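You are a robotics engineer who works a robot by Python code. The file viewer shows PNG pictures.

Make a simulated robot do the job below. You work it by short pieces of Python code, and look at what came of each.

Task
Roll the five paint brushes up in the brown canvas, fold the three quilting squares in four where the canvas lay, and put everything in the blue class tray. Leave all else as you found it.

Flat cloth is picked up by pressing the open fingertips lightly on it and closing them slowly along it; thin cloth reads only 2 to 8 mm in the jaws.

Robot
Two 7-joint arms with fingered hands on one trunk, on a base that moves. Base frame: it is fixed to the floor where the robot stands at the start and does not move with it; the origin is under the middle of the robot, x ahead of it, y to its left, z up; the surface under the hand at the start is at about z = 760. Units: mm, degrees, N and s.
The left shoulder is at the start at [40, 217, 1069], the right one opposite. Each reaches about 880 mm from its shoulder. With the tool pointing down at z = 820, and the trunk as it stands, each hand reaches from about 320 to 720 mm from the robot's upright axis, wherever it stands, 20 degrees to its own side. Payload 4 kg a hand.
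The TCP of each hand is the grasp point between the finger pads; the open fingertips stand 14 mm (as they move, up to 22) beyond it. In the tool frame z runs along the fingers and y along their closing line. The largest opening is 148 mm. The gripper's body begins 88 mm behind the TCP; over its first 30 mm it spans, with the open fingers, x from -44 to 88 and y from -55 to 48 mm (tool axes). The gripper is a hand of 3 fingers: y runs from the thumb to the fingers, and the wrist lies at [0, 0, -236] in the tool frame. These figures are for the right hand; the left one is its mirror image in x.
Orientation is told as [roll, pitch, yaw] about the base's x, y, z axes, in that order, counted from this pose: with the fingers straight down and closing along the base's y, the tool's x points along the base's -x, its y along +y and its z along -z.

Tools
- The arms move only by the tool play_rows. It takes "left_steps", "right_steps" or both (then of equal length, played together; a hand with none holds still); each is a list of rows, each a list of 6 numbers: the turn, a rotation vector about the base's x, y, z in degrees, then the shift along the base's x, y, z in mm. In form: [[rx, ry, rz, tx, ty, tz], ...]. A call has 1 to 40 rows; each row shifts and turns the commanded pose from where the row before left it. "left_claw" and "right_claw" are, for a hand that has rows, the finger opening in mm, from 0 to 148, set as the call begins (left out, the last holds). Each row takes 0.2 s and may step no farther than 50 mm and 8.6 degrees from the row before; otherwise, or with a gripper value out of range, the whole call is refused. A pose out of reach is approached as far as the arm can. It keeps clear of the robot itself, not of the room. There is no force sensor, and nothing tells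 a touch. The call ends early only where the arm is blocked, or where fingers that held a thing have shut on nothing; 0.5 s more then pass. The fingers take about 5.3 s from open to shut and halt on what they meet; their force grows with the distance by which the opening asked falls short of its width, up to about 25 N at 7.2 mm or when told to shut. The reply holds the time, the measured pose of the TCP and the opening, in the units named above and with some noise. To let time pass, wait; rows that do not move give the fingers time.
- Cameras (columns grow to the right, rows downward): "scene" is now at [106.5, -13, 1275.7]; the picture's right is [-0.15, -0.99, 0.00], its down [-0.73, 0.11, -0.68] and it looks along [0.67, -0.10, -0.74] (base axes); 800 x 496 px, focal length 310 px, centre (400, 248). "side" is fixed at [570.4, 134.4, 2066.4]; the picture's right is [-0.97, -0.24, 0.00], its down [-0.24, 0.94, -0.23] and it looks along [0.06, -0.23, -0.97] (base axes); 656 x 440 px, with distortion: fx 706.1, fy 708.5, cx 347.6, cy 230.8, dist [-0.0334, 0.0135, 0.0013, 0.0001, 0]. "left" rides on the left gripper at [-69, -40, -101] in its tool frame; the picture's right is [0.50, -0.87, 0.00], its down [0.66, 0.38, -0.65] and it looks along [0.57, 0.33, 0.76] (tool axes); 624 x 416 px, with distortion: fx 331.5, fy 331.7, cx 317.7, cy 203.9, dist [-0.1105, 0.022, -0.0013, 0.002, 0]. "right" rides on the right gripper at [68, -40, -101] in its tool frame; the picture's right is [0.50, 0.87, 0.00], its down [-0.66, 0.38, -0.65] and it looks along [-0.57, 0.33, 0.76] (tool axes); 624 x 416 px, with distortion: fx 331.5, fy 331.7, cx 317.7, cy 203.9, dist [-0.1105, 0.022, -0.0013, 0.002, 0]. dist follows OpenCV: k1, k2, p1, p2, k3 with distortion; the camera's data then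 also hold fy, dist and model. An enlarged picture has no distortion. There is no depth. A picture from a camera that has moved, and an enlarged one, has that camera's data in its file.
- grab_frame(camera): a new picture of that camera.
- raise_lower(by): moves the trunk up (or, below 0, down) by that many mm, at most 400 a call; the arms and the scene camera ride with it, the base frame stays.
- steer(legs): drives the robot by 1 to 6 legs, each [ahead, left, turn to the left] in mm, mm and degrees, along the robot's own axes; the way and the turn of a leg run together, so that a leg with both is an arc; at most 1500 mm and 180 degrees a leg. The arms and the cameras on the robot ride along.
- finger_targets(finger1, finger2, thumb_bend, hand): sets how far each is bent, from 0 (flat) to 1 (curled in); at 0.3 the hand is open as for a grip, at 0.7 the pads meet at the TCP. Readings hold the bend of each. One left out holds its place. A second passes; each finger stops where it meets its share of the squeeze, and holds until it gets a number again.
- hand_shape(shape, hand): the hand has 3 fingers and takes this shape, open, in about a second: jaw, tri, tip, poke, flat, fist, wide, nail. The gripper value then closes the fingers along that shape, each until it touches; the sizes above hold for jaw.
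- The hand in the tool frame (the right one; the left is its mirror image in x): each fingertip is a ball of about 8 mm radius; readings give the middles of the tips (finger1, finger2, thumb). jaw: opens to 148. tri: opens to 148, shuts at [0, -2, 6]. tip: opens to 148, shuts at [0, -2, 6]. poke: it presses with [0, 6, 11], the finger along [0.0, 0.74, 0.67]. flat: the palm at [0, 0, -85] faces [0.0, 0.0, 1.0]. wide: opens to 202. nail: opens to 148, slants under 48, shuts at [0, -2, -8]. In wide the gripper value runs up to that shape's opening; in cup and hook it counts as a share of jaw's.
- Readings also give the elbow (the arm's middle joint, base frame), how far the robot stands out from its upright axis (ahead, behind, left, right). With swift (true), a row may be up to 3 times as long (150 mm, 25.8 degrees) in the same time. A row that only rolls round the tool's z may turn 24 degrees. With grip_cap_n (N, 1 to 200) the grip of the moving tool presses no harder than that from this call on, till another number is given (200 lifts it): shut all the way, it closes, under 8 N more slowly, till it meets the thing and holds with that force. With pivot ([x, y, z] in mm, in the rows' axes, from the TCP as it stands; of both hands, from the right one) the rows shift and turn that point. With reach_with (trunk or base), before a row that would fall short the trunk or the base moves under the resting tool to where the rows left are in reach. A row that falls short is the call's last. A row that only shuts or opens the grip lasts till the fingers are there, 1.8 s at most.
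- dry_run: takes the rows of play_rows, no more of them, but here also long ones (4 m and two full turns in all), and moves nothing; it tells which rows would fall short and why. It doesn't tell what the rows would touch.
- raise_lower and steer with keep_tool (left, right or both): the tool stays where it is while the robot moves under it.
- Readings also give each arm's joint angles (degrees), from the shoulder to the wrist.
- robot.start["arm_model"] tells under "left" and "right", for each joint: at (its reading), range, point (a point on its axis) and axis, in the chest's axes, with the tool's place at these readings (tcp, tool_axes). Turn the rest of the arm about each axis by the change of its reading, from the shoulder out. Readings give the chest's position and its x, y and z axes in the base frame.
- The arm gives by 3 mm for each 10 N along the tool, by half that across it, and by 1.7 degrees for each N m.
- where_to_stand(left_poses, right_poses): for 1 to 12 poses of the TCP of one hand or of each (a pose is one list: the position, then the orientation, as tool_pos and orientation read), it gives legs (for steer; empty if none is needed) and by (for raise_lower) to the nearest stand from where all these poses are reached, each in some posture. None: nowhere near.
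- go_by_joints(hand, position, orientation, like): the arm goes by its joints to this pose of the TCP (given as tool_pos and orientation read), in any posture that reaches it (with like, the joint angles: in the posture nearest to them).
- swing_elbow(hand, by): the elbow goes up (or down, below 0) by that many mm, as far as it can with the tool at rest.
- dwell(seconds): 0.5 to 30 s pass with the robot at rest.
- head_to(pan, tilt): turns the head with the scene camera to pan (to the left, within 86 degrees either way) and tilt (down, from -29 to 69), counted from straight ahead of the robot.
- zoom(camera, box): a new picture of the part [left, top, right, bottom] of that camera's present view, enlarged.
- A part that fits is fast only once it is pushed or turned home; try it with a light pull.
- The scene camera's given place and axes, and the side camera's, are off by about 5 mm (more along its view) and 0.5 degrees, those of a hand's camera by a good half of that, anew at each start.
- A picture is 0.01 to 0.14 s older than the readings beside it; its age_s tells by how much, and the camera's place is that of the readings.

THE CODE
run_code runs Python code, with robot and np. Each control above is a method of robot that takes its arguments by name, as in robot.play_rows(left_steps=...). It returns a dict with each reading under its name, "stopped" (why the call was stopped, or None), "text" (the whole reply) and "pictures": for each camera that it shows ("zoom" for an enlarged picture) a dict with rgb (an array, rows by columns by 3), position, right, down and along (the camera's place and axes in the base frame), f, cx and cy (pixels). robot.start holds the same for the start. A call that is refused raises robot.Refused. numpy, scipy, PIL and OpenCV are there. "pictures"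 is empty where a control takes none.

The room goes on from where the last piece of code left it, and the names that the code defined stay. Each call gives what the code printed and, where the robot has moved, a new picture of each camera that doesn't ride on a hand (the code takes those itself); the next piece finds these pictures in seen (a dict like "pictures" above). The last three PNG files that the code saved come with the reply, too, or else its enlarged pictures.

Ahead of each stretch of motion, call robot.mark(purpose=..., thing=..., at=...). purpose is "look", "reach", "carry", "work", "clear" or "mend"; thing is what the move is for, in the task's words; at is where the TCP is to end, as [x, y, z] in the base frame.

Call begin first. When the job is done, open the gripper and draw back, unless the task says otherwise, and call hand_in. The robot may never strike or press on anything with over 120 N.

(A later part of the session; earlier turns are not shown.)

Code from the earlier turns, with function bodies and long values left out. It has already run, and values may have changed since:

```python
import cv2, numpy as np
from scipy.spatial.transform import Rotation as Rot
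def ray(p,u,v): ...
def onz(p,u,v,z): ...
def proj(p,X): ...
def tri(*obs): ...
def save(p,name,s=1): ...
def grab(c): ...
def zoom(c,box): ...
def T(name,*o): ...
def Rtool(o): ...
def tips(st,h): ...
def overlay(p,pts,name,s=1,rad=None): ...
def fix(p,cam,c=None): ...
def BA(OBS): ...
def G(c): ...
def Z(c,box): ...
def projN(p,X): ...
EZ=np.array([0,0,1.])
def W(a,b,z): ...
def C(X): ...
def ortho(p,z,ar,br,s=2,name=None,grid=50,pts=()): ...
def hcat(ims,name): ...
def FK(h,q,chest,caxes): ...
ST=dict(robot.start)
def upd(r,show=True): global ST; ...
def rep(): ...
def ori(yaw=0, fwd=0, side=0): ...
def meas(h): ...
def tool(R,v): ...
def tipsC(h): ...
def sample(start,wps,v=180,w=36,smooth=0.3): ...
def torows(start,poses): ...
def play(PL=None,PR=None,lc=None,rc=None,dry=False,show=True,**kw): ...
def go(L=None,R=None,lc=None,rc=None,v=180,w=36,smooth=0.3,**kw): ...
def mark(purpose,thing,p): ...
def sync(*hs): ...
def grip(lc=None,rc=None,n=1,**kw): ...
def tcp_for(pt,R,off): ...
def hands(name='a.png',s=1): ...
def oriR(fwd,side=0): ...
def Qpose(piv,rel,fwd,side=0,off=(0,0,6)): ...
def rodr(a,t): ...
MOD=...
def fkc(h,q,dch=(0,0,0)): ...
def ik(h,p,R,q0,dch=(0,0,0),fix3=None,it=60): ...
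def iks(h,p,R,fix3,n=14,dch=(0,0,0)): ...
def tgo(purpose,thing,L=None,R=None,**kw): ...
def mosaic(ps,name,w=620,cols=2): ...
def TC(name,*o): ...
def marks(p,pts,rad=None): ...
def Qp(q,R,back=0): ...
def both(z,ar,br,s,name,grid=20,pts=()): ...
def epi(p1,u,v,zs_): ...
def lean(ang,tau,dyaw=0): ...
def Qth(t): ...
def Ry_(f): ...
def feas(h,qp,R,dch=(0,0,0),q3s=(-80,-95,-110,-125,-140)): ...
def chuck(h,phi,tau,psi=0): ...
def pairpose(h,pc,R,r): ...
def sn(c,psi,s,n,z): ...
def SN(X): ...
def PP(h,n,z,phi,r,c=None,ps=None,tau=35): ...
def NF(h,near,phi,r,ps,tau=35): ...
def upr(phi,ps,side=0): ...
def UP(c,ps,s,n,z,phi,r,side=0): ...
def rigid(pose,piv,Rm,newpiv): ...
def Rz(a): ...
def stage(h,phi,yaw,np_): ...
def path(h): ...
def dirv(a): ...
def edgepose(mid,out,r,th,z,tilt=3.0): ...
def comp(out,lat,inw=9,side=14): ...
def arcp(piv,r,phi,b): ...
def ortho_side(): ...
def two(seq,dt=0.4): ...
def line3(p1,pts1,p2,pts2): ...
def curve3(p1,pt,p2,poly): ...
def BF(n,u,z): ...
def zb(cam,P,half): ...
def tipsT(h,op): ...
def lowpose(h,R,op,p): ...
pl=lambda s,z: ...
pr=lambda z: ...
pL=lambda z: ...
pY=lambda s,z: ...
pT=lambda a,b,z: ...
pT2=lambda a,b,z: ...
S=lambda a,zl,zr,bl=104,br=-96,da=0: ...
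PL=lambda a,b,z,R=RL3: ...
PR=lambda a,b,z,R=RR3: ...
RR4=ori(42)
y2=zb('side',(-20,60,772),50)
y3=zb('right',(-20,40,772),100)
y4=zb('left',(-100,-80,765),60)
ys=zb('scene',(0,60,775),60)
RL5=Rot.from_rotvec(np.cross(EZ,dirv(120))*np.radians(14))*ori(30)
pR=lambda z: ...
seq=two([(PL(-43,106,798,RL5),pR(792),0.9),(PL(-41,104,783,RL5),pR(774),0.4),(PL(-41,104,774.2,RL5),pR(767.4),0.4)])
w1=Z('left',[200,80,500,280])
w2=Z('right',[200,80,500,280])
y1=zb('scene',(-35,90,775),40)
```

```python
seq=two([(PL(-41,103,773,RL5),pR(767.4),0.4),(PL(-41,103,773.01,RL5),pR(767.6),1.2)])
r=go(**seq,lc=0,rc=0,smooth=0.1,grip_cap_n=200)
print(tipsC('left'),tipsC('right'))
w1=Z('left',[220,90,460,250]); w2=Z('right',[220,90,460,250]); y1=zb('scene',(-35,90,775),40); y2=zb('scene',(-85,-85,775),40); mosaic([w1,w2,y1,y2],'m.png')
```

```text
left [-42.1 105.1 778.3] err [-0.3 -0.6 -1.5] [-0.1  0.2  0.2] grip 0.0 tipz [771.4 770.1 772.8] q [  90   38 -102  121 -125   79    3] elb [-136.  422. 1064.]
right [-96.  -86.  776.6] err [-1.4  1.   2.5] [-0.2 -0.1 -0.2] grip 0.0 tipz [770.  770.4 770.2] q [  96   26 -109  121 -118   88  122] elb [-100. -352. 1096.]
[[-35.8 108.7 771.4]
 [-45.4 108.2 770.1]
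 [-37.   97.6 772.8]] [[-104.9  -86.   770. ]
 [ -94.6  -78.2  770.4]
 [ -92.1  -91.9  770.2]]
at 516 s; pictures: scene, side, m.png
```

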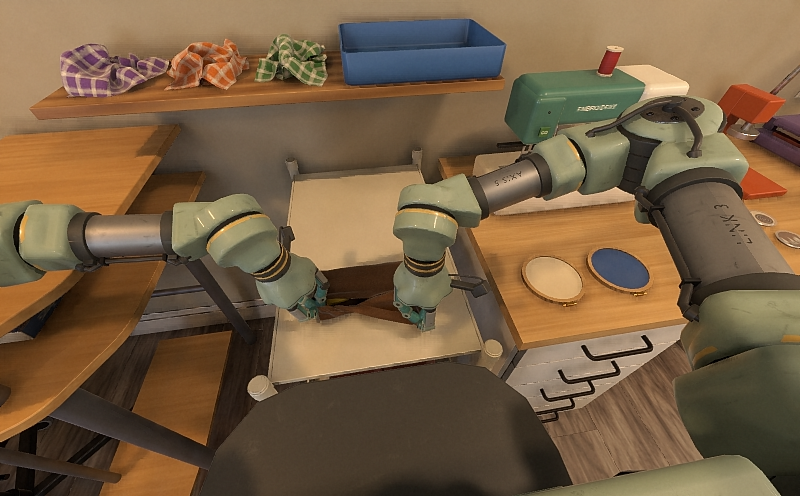

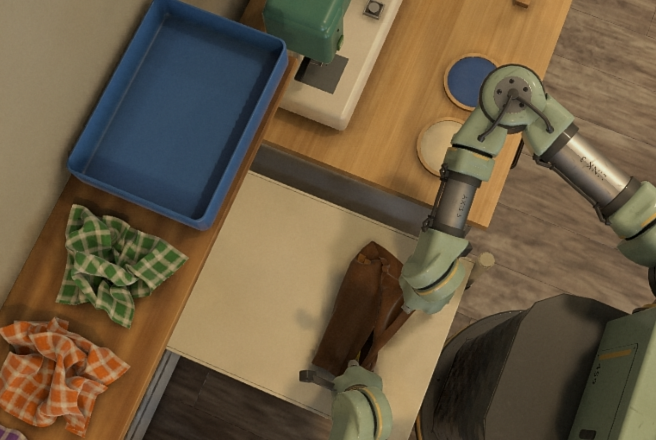

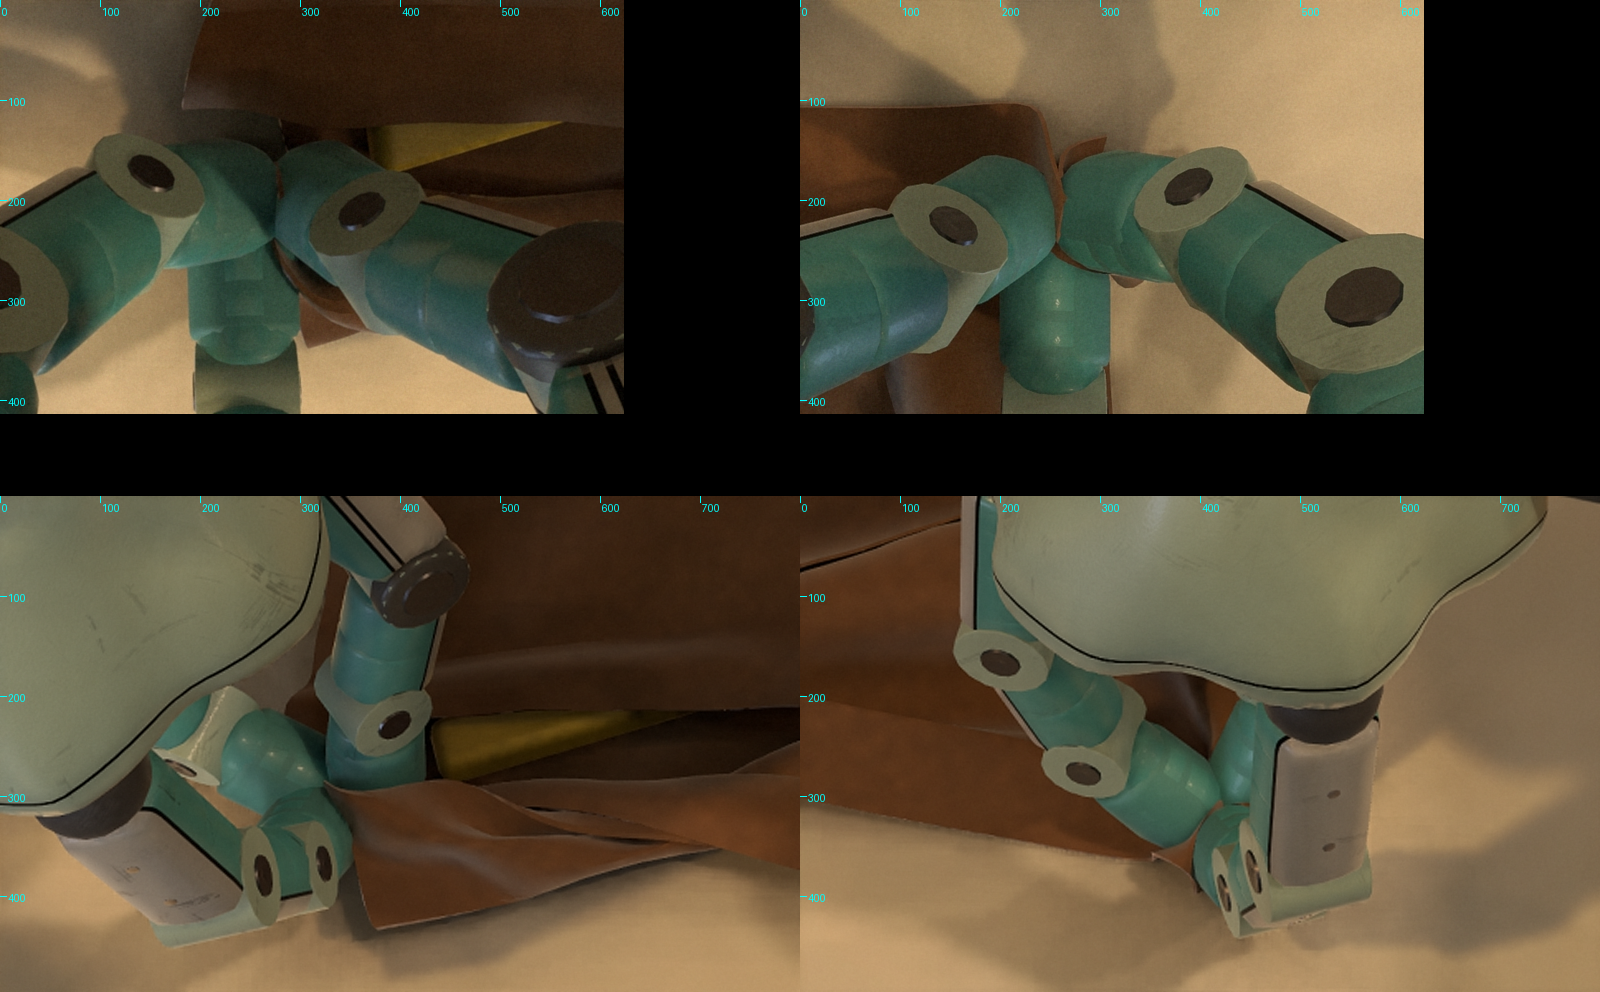

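```python
RL6=Rot.from_rotvec(np.cross(EZ,dirv(100))*np.radians(8))*ori(30); RR6=ori(45)
seq=two([(PL(-58,104,792,RL5),PR(-96,-88,790,RR4),0.45),(PL(-72,106,820,RL5),PR(-86,-92,820,RR4),0.5),(PL(-58,107,848,RL6),PR(-62,-96,848,RR6),0.55),(PL(-34,107,861,RL6),PR(-36,-98,860,RR6),0.45)])
r=tgo('work','brown canvas',**seq,smooth=0.2)
w1=G('left'); w2=G('right'); y1=zb('scene',(-20,0,800),120); y2=zb('side',(-10,0,772),100); mosaic([w1,w2,y1,y2],'m.png')
```

```text
left [-33.9 108.2 865.8] err [ 0.2 -1.1 -2.1] [-0.3  0.3  0.1] grip 0.0 tipz [859.8 859.2 859.3] q [ 102   35 -100  115 -109   89   -8] elb [-131.  405. 1131.]
right [-37.  -98.  866.4] err [-1.5  0.5  0.4] [-0.  -0.3 -0.1] grip 0.0 tipz [859.5 860.3 858.8] q [ 107   28 -106  112 -107   92   99] elb [-116. -363. 1160.]
at 520 s; pictures: scene, side, m.png
```

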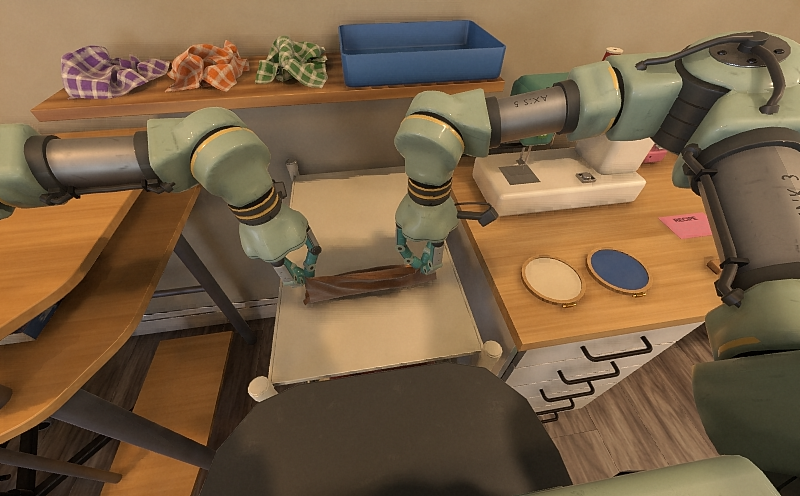

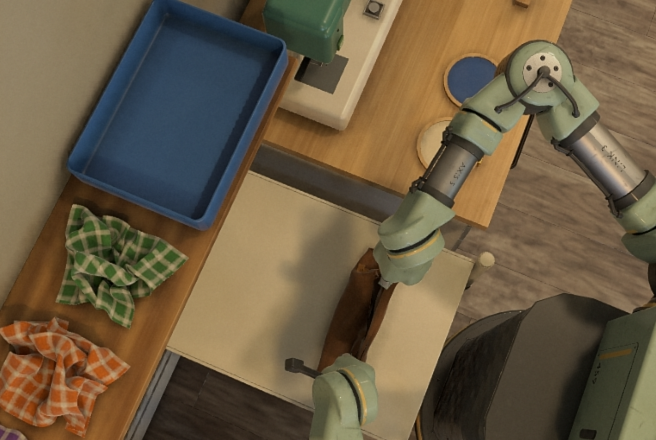

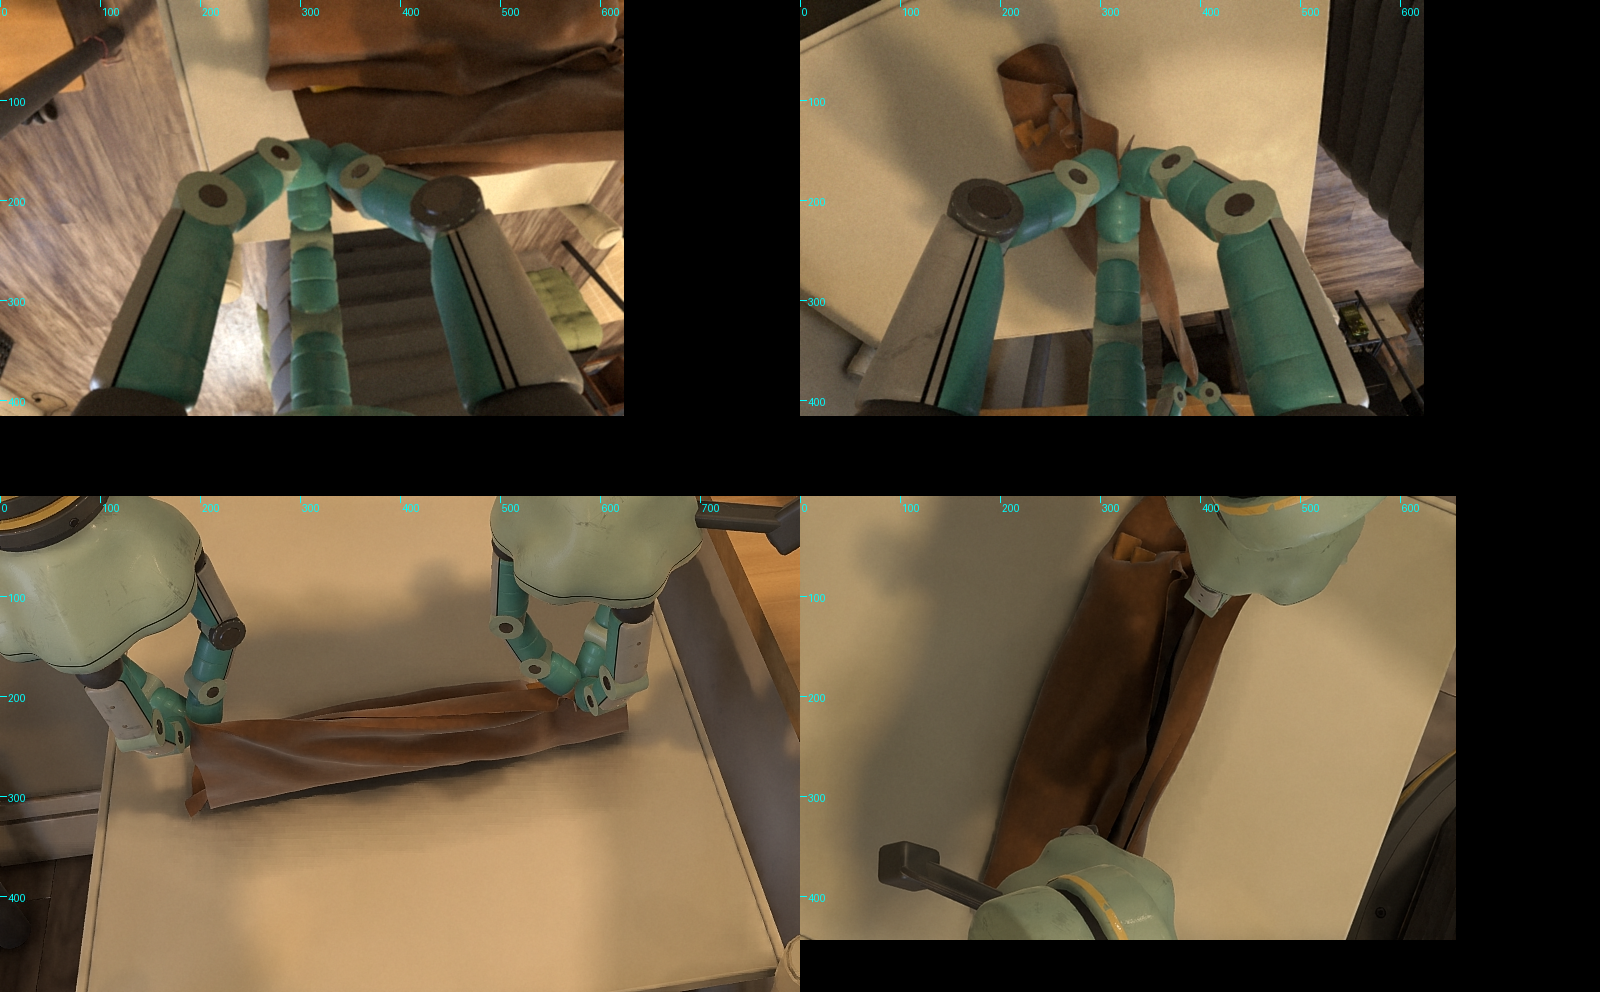

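```python
w1=Z('left',[230,0,560,220]); w2=Z('right',[160,20,400,180]); y1=zb('scene',(-30,95,820),50); y2=zb('side',(0,-95,780),45); mosaic([w1,w2,y1,y2],'m.png')
both(775,(-80,90),(-170,150),2.5,'b.png',grid=20)
```

```text
at 520 s; pictures: m.png, b.png
```

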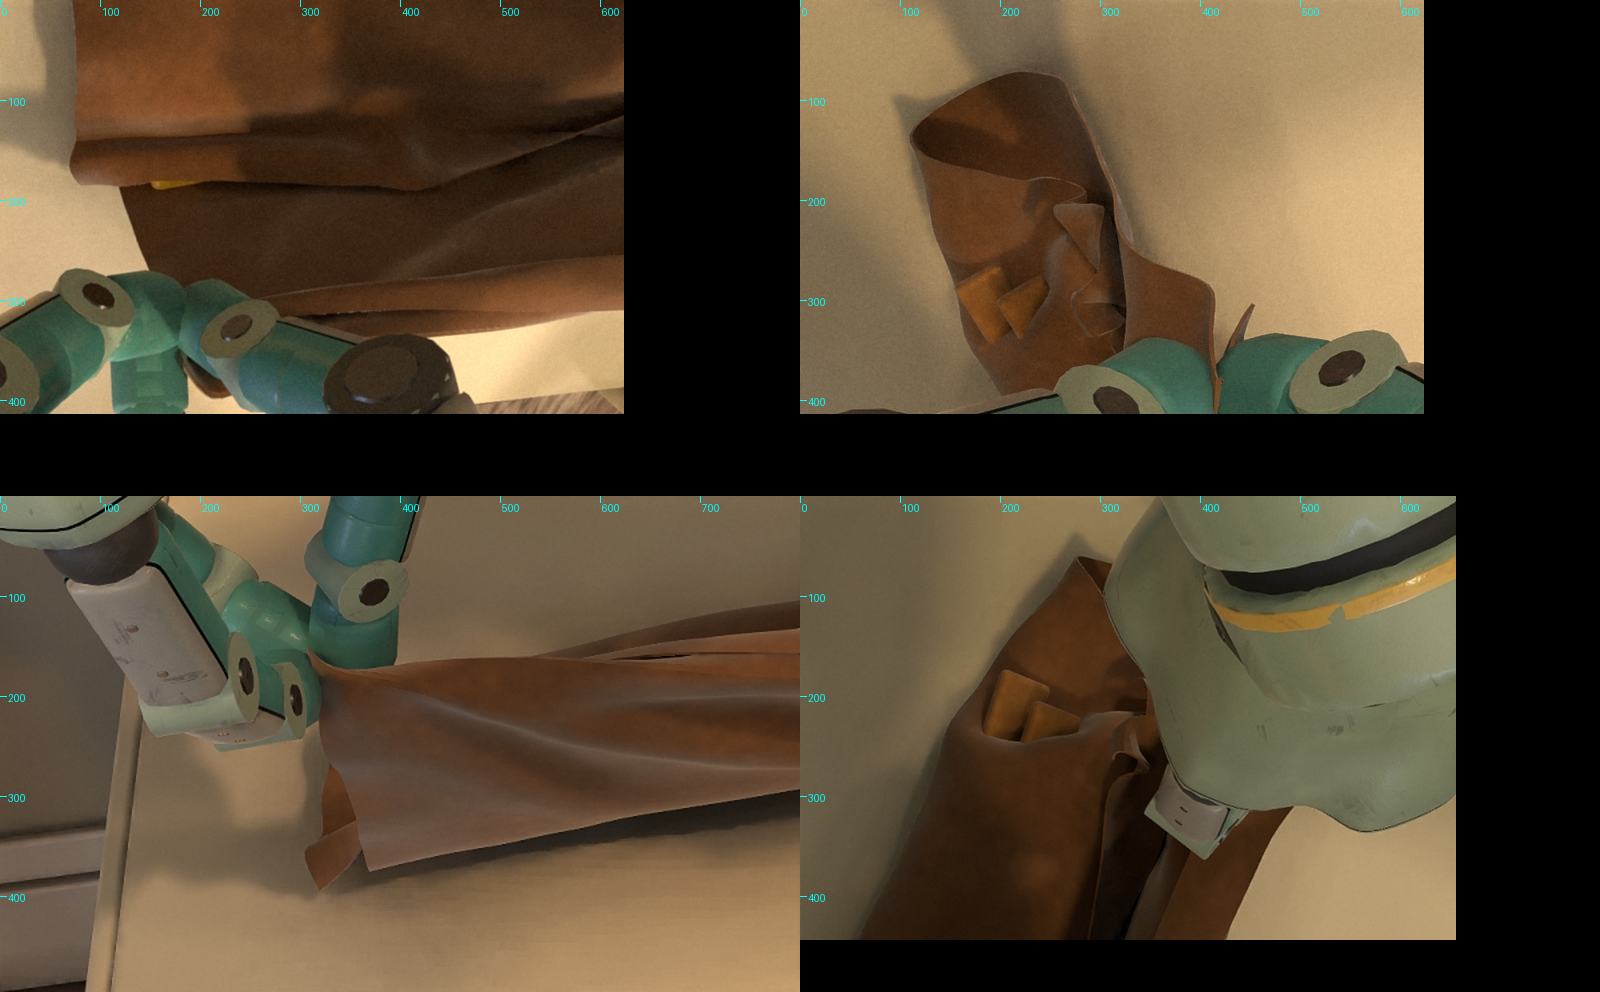

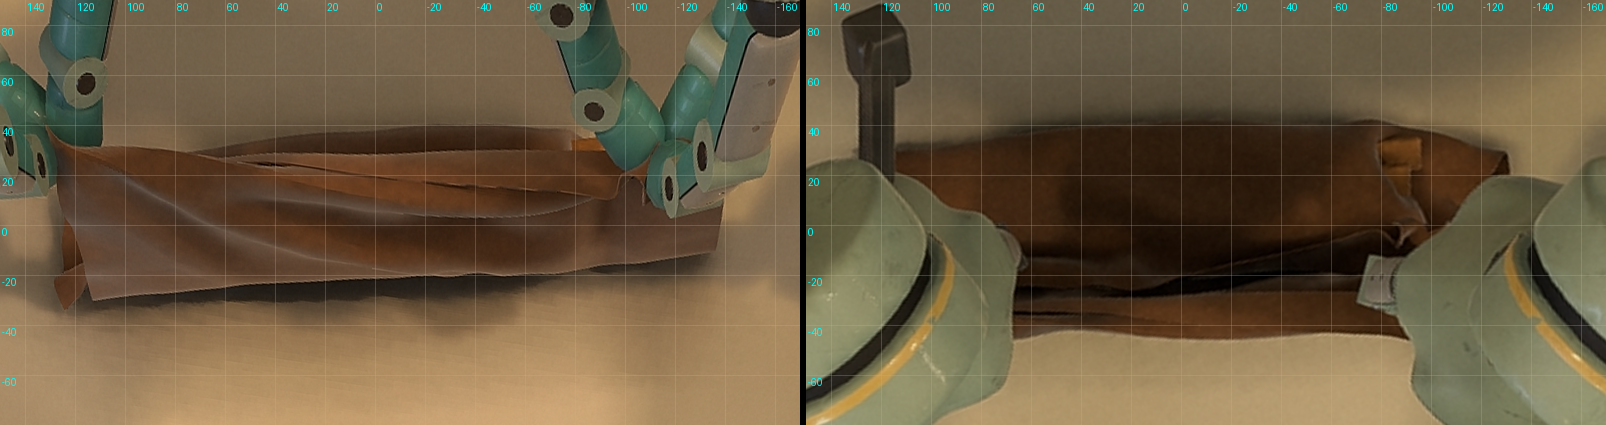

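```python
RL7=Rot.from_rotvec(np.cross(EZ,dirv(90))*np.radians(8))*ori(35); RR7=ori(50)
seq=two([(PL(-8,107,871,RL6),PR(-6,-99,869,RR6),0.45),(PL(28,107,862,RL7),PR(30,-100,860,RR7),0.5),(PL(56,107,838,RL7),PR(58,-101,836,RR7),0.5),(PL(70,107,812,RL7),PR(72,-101,811,RR7),0.45)])
r=tgo('work','brown canvas',**seq,smooth=0.2)
w1=G('left'); w2=G('right'); y1=zb('scene',(20,0,790),115); y2=zb('side',(20,0,772),100); mosaic([w1,w2,y1,y2],'m.png')
```

```text
left [ 70.6 108.4 816.7] err [ 0.6 -1.  -2.2] [-0. -0. -0.] grip 0.0 tipz [810.5 810.2 810.1] q [  95   27 -102   87 -106   87  -23] elb [-104.  360. 1097.]
right [  70.8 -100.5  817.2] err [-1.7  1.   0.2] [ 0.1 -0.3 -0.2] grip 0.0 tipz [810.2 811.1 811.5] q [ 100   22 -109   86 -106   89   75] elb [ -93. -323. 1122.]
at 524 s; pictures: scene, side, m.png
```

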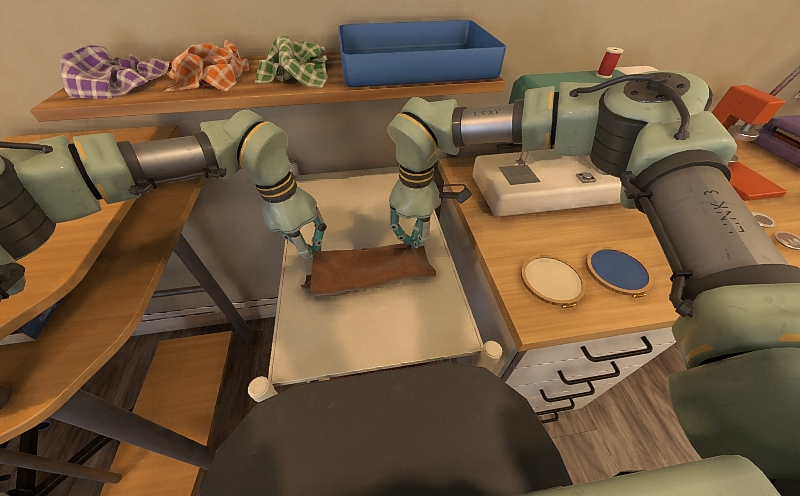

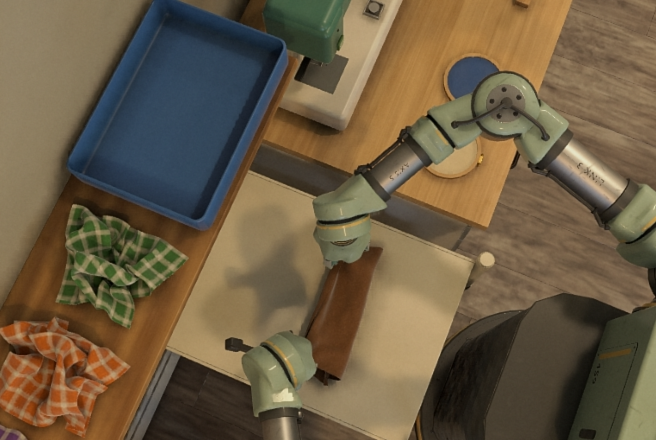

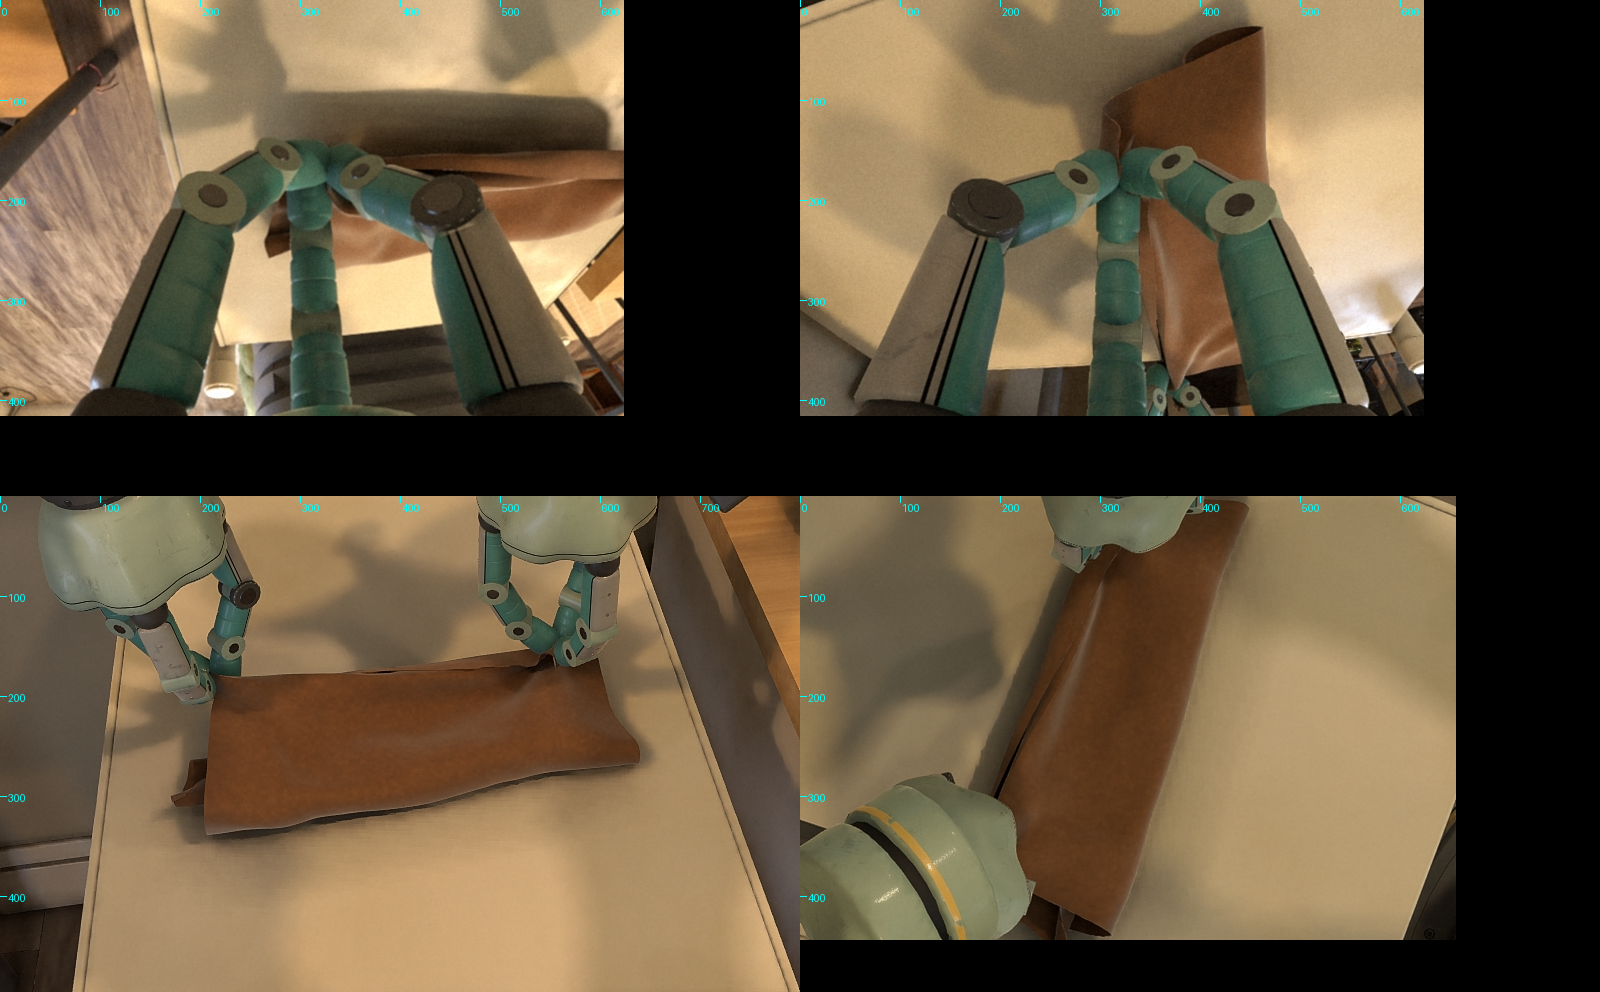

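```python
both(775,(-60,120),(-170,150),2.5,'b.png',grid=20)
w1=zb('left',(30,105,775),110); w2=zb('right',(30,-125,775),110); mosaic([w1,w2],'m.png')
```

```text
at 528 s; pictures: b.png, m.png
```

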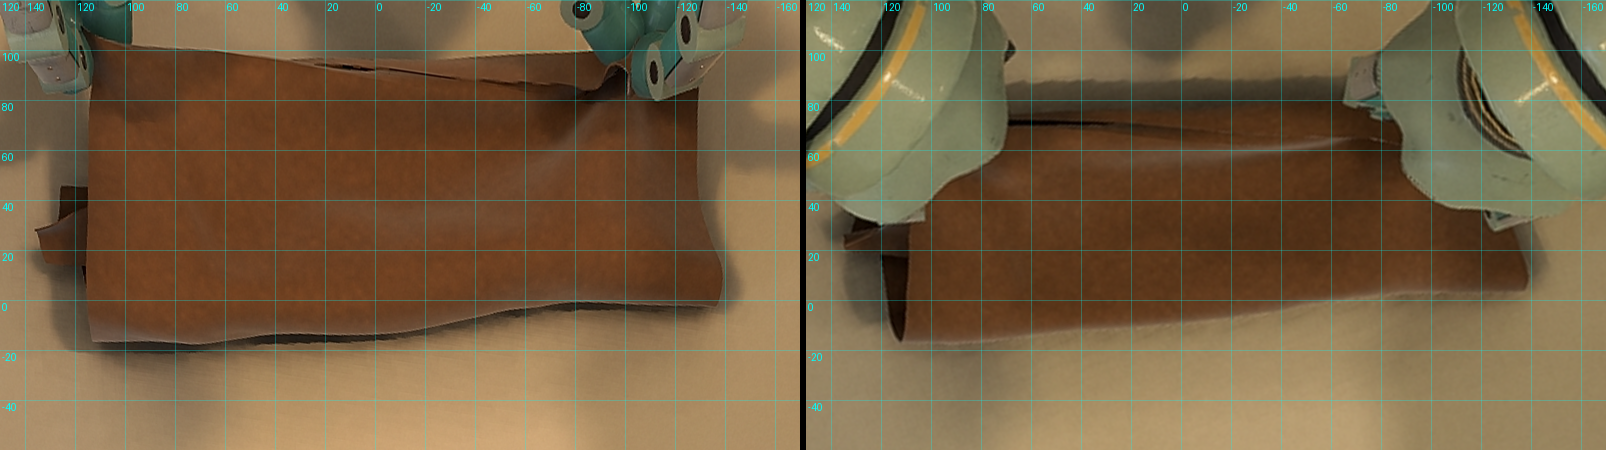

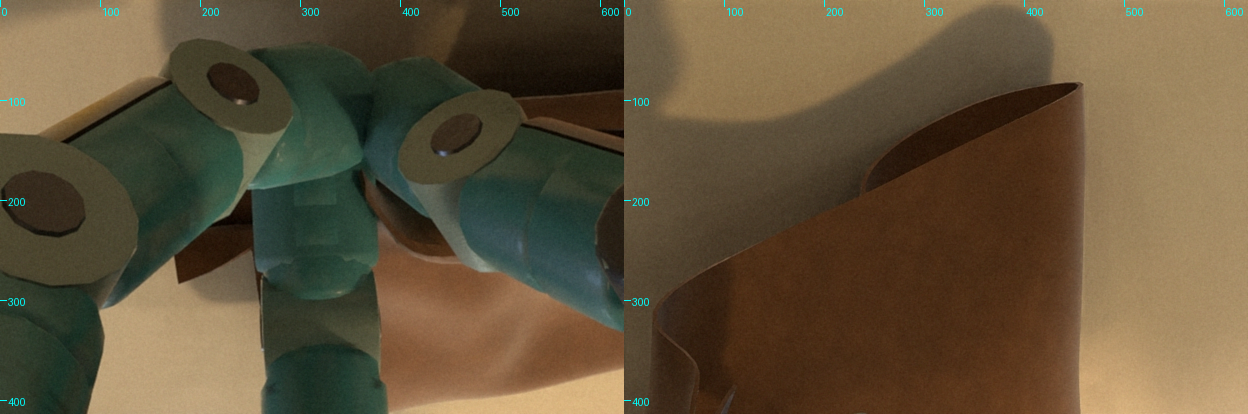

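```python
seq=two([(PL(79,107,792,RL7),PR(81,-103,791,RR7),0.5),(PL(81,107,774,RL7),PR(82,-104,772,RR7),0.5)])
r=tgo('work','brown canvas',**seq,smooth=0.2)
both(775,(-60,120),(-170,150),2.5,'b.png',grid=20)
w1=G('left'); w2=G('right'); mosaic([w1,w2],'m.png')
```

```text
left [ 81.3 107.4 779.5] err [ 0.3 -1.9 -1.4] [-0.2  0.  -0. ] grip 0.0 tipz [773.3 773.  772.9] q [  91   26 -103   83 -107   84  -24] elb [ -99.  351. 1074.]
right [  81.5 -102.7  779.9] err [-1.   1.8  1.9] [-0.1 -0.2 -0.1] grip 0.0 tipz [773.  773.8 774.2] q [  96   20 -110   82 -107   86   74] elb [ -88. -316. 1097.]
at 535 s; pictures: scene, side, b.png, m.png
```

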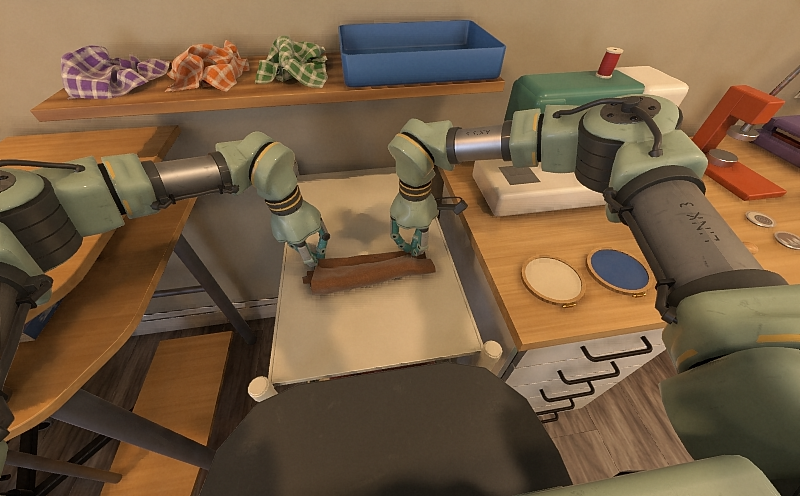

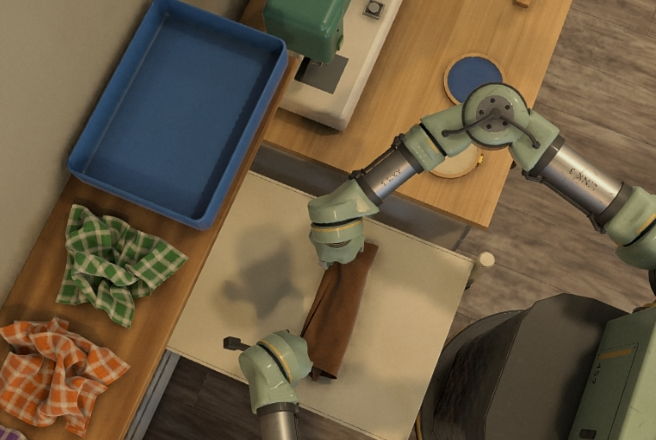

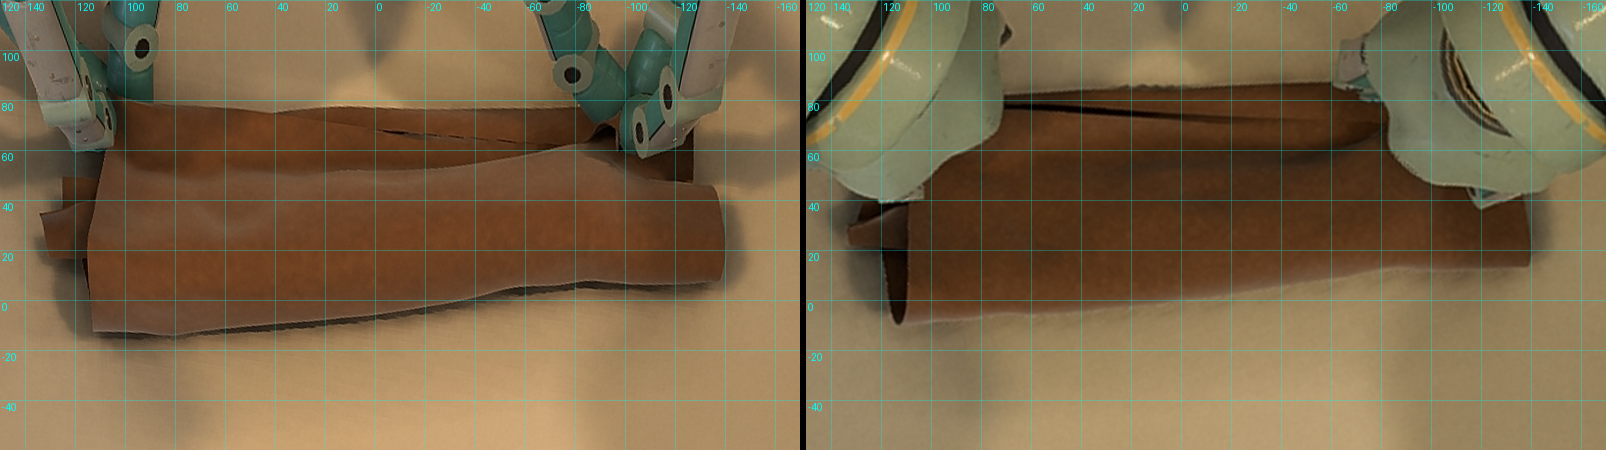

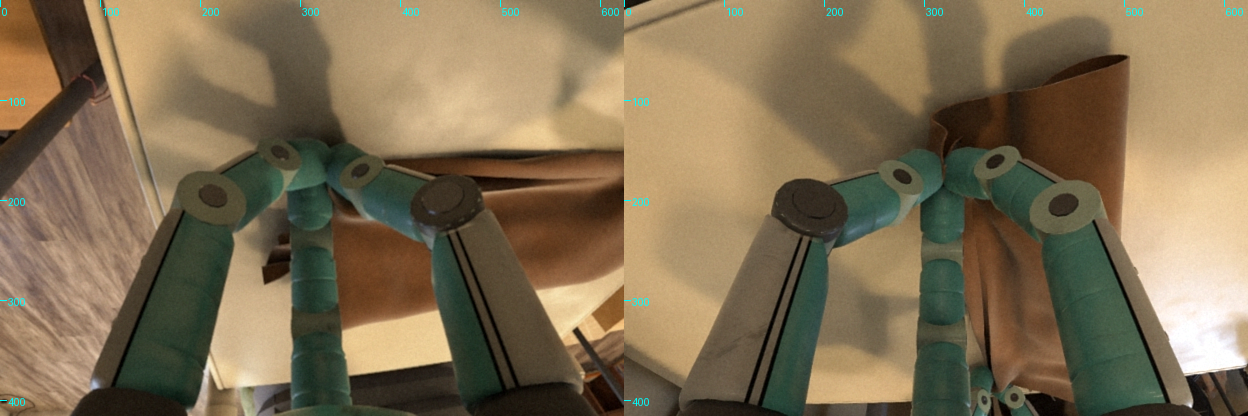

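```python
y1=Z('scene',[200,300,600,496]); y2=Z('side',[420,260,656,440]); mosaic([y1,y2],'m.png')
print({k:ST[k] for k in ST if 'base' in k or 'chest' in k or 'trunk' in k or 'robot' in k})
print(list(ST.keys()))
```

```text
{'trunk travel left (down, up)': [-240.0, 266.0], 'robot x, y, heading': [116.8, 60.9, -8.7], 'chest position': [123.0, 57.4, 1071.5], 'chest axes': [[0.9879, -0.155, -0.0052], [0.155, 0.9879, -0.0002], [0.0052, -0.0006, 1.0]]}
['stopped', 'text', 'clock', 'left_tool_pos', 'left_orientation', 'left_grip_width', 'left_shape', 'left_bend', 'left_fingertips', 'left_joint angles', 'left_elbow', 'right_tool_pos', 'right_orientation', 'right_grip_width', 'right_shape', 'right_bend', 'right_fingertips', 'right_joint angles', 'right_elbow', 'trunk travel left (down, up)', 'robot x, y, heading', 'stands out', 'chest position', 'chest axes', 'head pan, tilt', 'pictures', 'arm_model', "left joints allow a turn about the tool's z of", "right joints allow a turn about the tool's z of", 'stopped in row 8 (right hand)']
at 538 s; pictures: m.png
```

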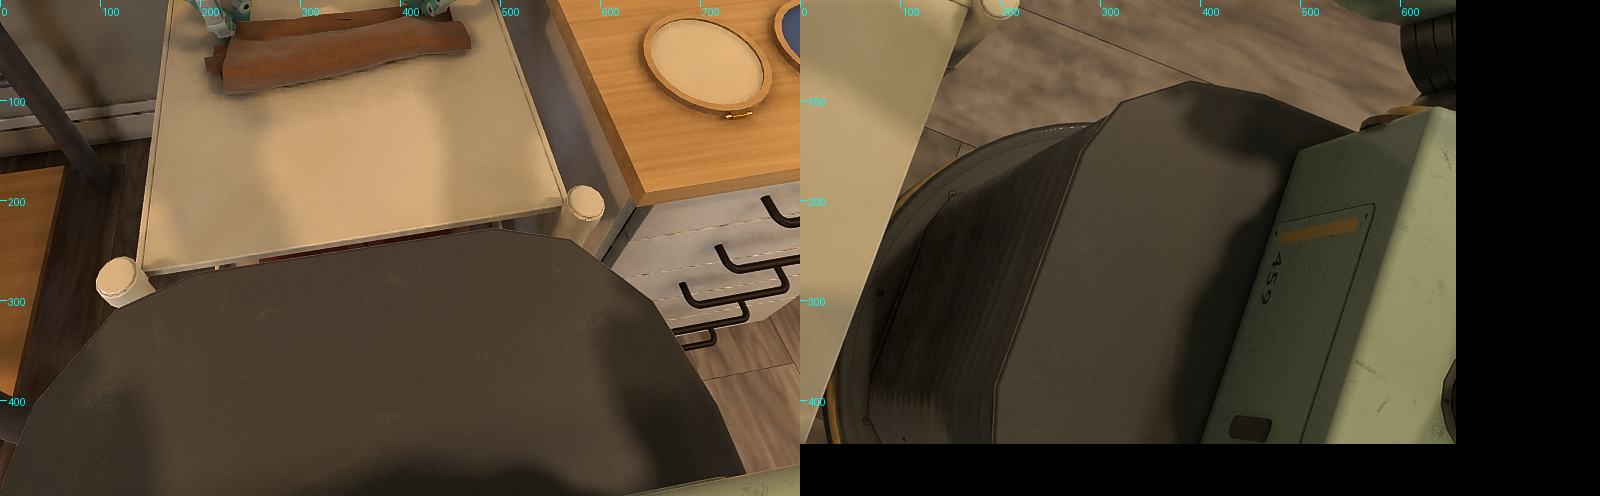

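```python
ctr=C([116.8,60.9,0]); print(ctr)
for nm,a_,b_ in [('FR',(497,229),(281,152)),('FR2',(572,240),(322,102)),('FR3',(654,302),(390,82)),('FL',(197,277),(196,385))]:
    X=TC(nm,(y1,*a_),(y2,*b_)); print('  radius',np.linalg.norm((X-ctr)[:2]))
```

```text
[-480.7    3.7    0. ]
FR [-246.5  -78.2  945.6] [1.7, 1.7]
  radius 248.13707905107617
FR2 [-259.3 -116.9  948.9] [0.4, 0.4]
  radius 252.13980249060248
FR3 [-295.4 -146.4  950.2] [0.7, 0.7]
  radius 238.48593249917286
FL [-247.1   81.1  942.8] [0.1, 0.1]
  radius 246.05659917994484
at 538 s; pictures: none, as the robot has not moved
```

```python
def turned(p,R,th):  # pose as the present robot would see it had it turned by th (deg, left +)
    Rm=Rot.from_euler('z',-th,degrees=True); c=np.array([ctr[0],ctr[1],0.])
    return c+Rm.apply(np.array(p,float)-c), Rm*R
def sol(h,q,R,th,dz,q3s=(-80,-95,-110,-125)):
    out=[]
    p,R2=turned(Qp(q,R)[0],R,th)
    for q3 in q3s:
        qq,e,P=ik(h,p,R2,[88,20,q3,70,-110,90,20],(0,0,dz),q3,it=40)
        if e<1: out.append(qq.round().astype(int).tolist())
    return out
print(MOD['left'][3])
for th in(-35,-45,-55):
    for dz in (120,200):
        for t in (20,28,36,44):
            s1=sol('left',(395,-149,1078),ori(90,t),th,dz)
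            print(th,dz,t,len(s1),s1[len(s1)//2] if s1 else '')
```

```text
[[ -66.  170.]
 [ -23.  147.]
 [-147.  147.]
 [   2.  144.]
 [-164.  164.]
 [-164.  164.]
 [-172.  172.]]
-35 120 20 0 
-35 120 28 0 
-35 120 36 0 
-35 120 44 4 [101, 20, -110, 35, -127, 72, 37]
-35 200 20 0 
-35 200 28 0 
-35 200 36 0 
-35 200 44 4 [94, 21, -110, 37, -130, 66, 46]
-45 120 20 0 
-45 120 28 0 
-45 120 36 4 [104, 36, -110, 42, -126, 81, 32]
-45 120 44 4 [105, 40, -110, 56, -138, 79, 46]
-45 200 20 0 
-45 200 28 4 [95, 29, -110, 22, -112, 78, 19]
-45 200 36 4 [97, 37, -110, 46, -127, 73, 41]
-45 200 44 4 [97, 41, -110, 57, -140, 72, 55]
-55 120 20 0 
-55 120 28 4 [108, 49, -110, 44, -125, 90, 23]
-55 120 36 4 [109, 54, -110, 59, -135, 87, 36]
-55 120 44 4 [108, 58, -110, 69, -146, 86, 47]
-55 200 20 4 [98, 43, -110, 25, -112, 87, 12]
-55 200 28 4 [100, 52, -110, 48, -123, 81, 32]
-55 200 36 4 [100, 56, -110, 61, -135, 78, 46]
-55 200 44 4 [99, 58, -110, 70, -147, 78, 57]
at 538 s; pictures: none, as the robot has not moved
```

```python
seq=two([(PL(89,108,775,RL7),PR(89,-105,774,RR7),0.45),(PL(96,109,779,RL7),PR(96,-106,779,RR7),0.45)])
r=tgo('clear','brown canvas',**seq,lc=96,rc=52,smooth=0.15)
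RC_=ori(6); RLc=Rot.from_rotvec(np.cross(EZ,dirv(96))*np.radians(8))*ori(96)
seq=two([(PL(100,108,812,RL7),PR(98,-112,812,RR7),0.45),(PL(34,22,850,RLc),PR(33,-140,815,RC_),1.7)])
r=tgo('reach','rolled canvas',**seq)
both(775,(-60,130),(-170,150),2.5,'b.png',grid=20)
w1=G('left'); w2=G('right'); mosaic([w1,w2],'m.png')
```

```text
left [ 96.  110.5 784.2] err [-0.  -0.9 -1.7] [-0.  -0.   0.1] grip 99.3 tipz [771.1 779.5 785.2] q [  92   25 -103   79 -106   85  -28] elb [ -96.  344. 1076.]
right [  94.9 -106.2  785.1] err [-1.6  0.3  0.1] [-0.1 -0.2 -0.1] grip 53.8 tipz [779.2 779.6 780.5] q [  96   20 -110   78 -106   87   71] elb [ -87. -310. 1099.]
left [ 35.1  22.7 855.1] err [ 1.2 -1.7 -1.8] [ 0.1 -0.1 -0.2] grip 96.3 tipz [842.  856.3 849.7] q [  96   19  -95   92 -111   94   50] elb [ -88.  310. 1105.]
right [  31.8 -140.2  820.5] err [-1.7  0.3 -0.5] [-0.2 -0.1 -0.1] grip 53.8 tipz [814.6 815.1 815.9] q [ 100   30 -108   98 -110   91  123] elb [-113. -374. 1120.]
at 547 s; pictures: scene, side, b.png, m.png
```

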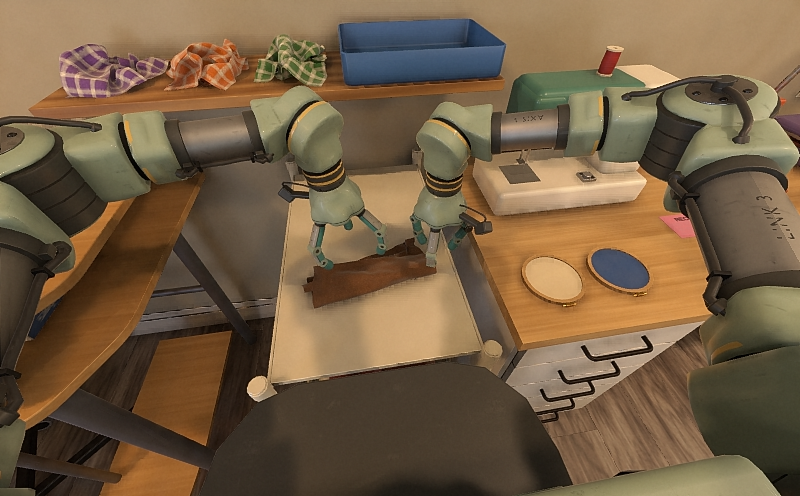

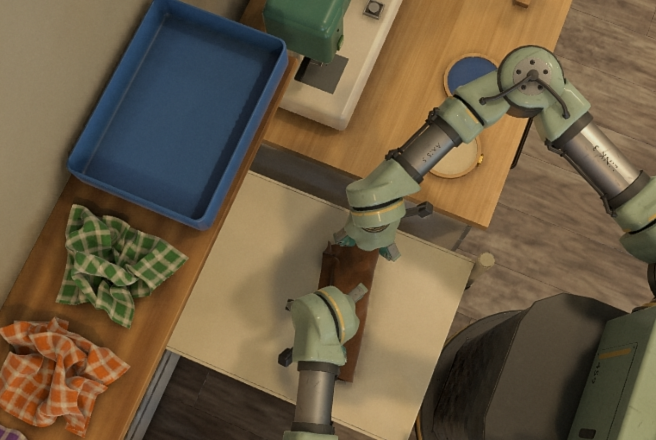

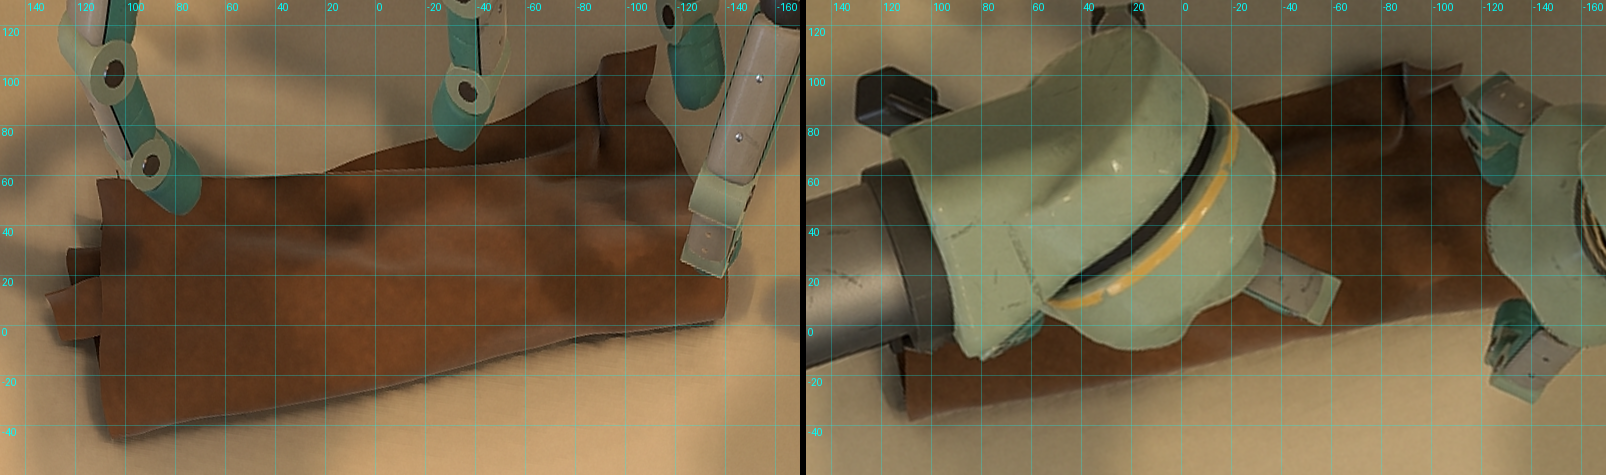

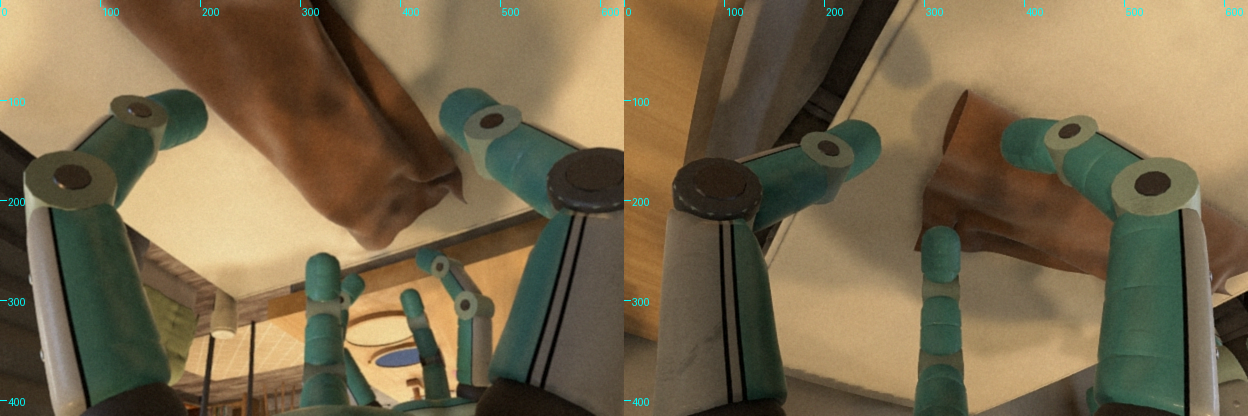

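```python
w2=Z('right',[250,70,490,270]); y1=zb('scene',(5,105,775),44); y2=zb('side',(5,95,775),44); y3=zb('scene',(45,-110,775),50); mosaic([w2,y1,y2,y3],'m.png')
w1=Z('left',[100,0,490,260]); save(w1,'z.png',1.5)
```

```text
at 552 s; pictures: m.png, z.png
```

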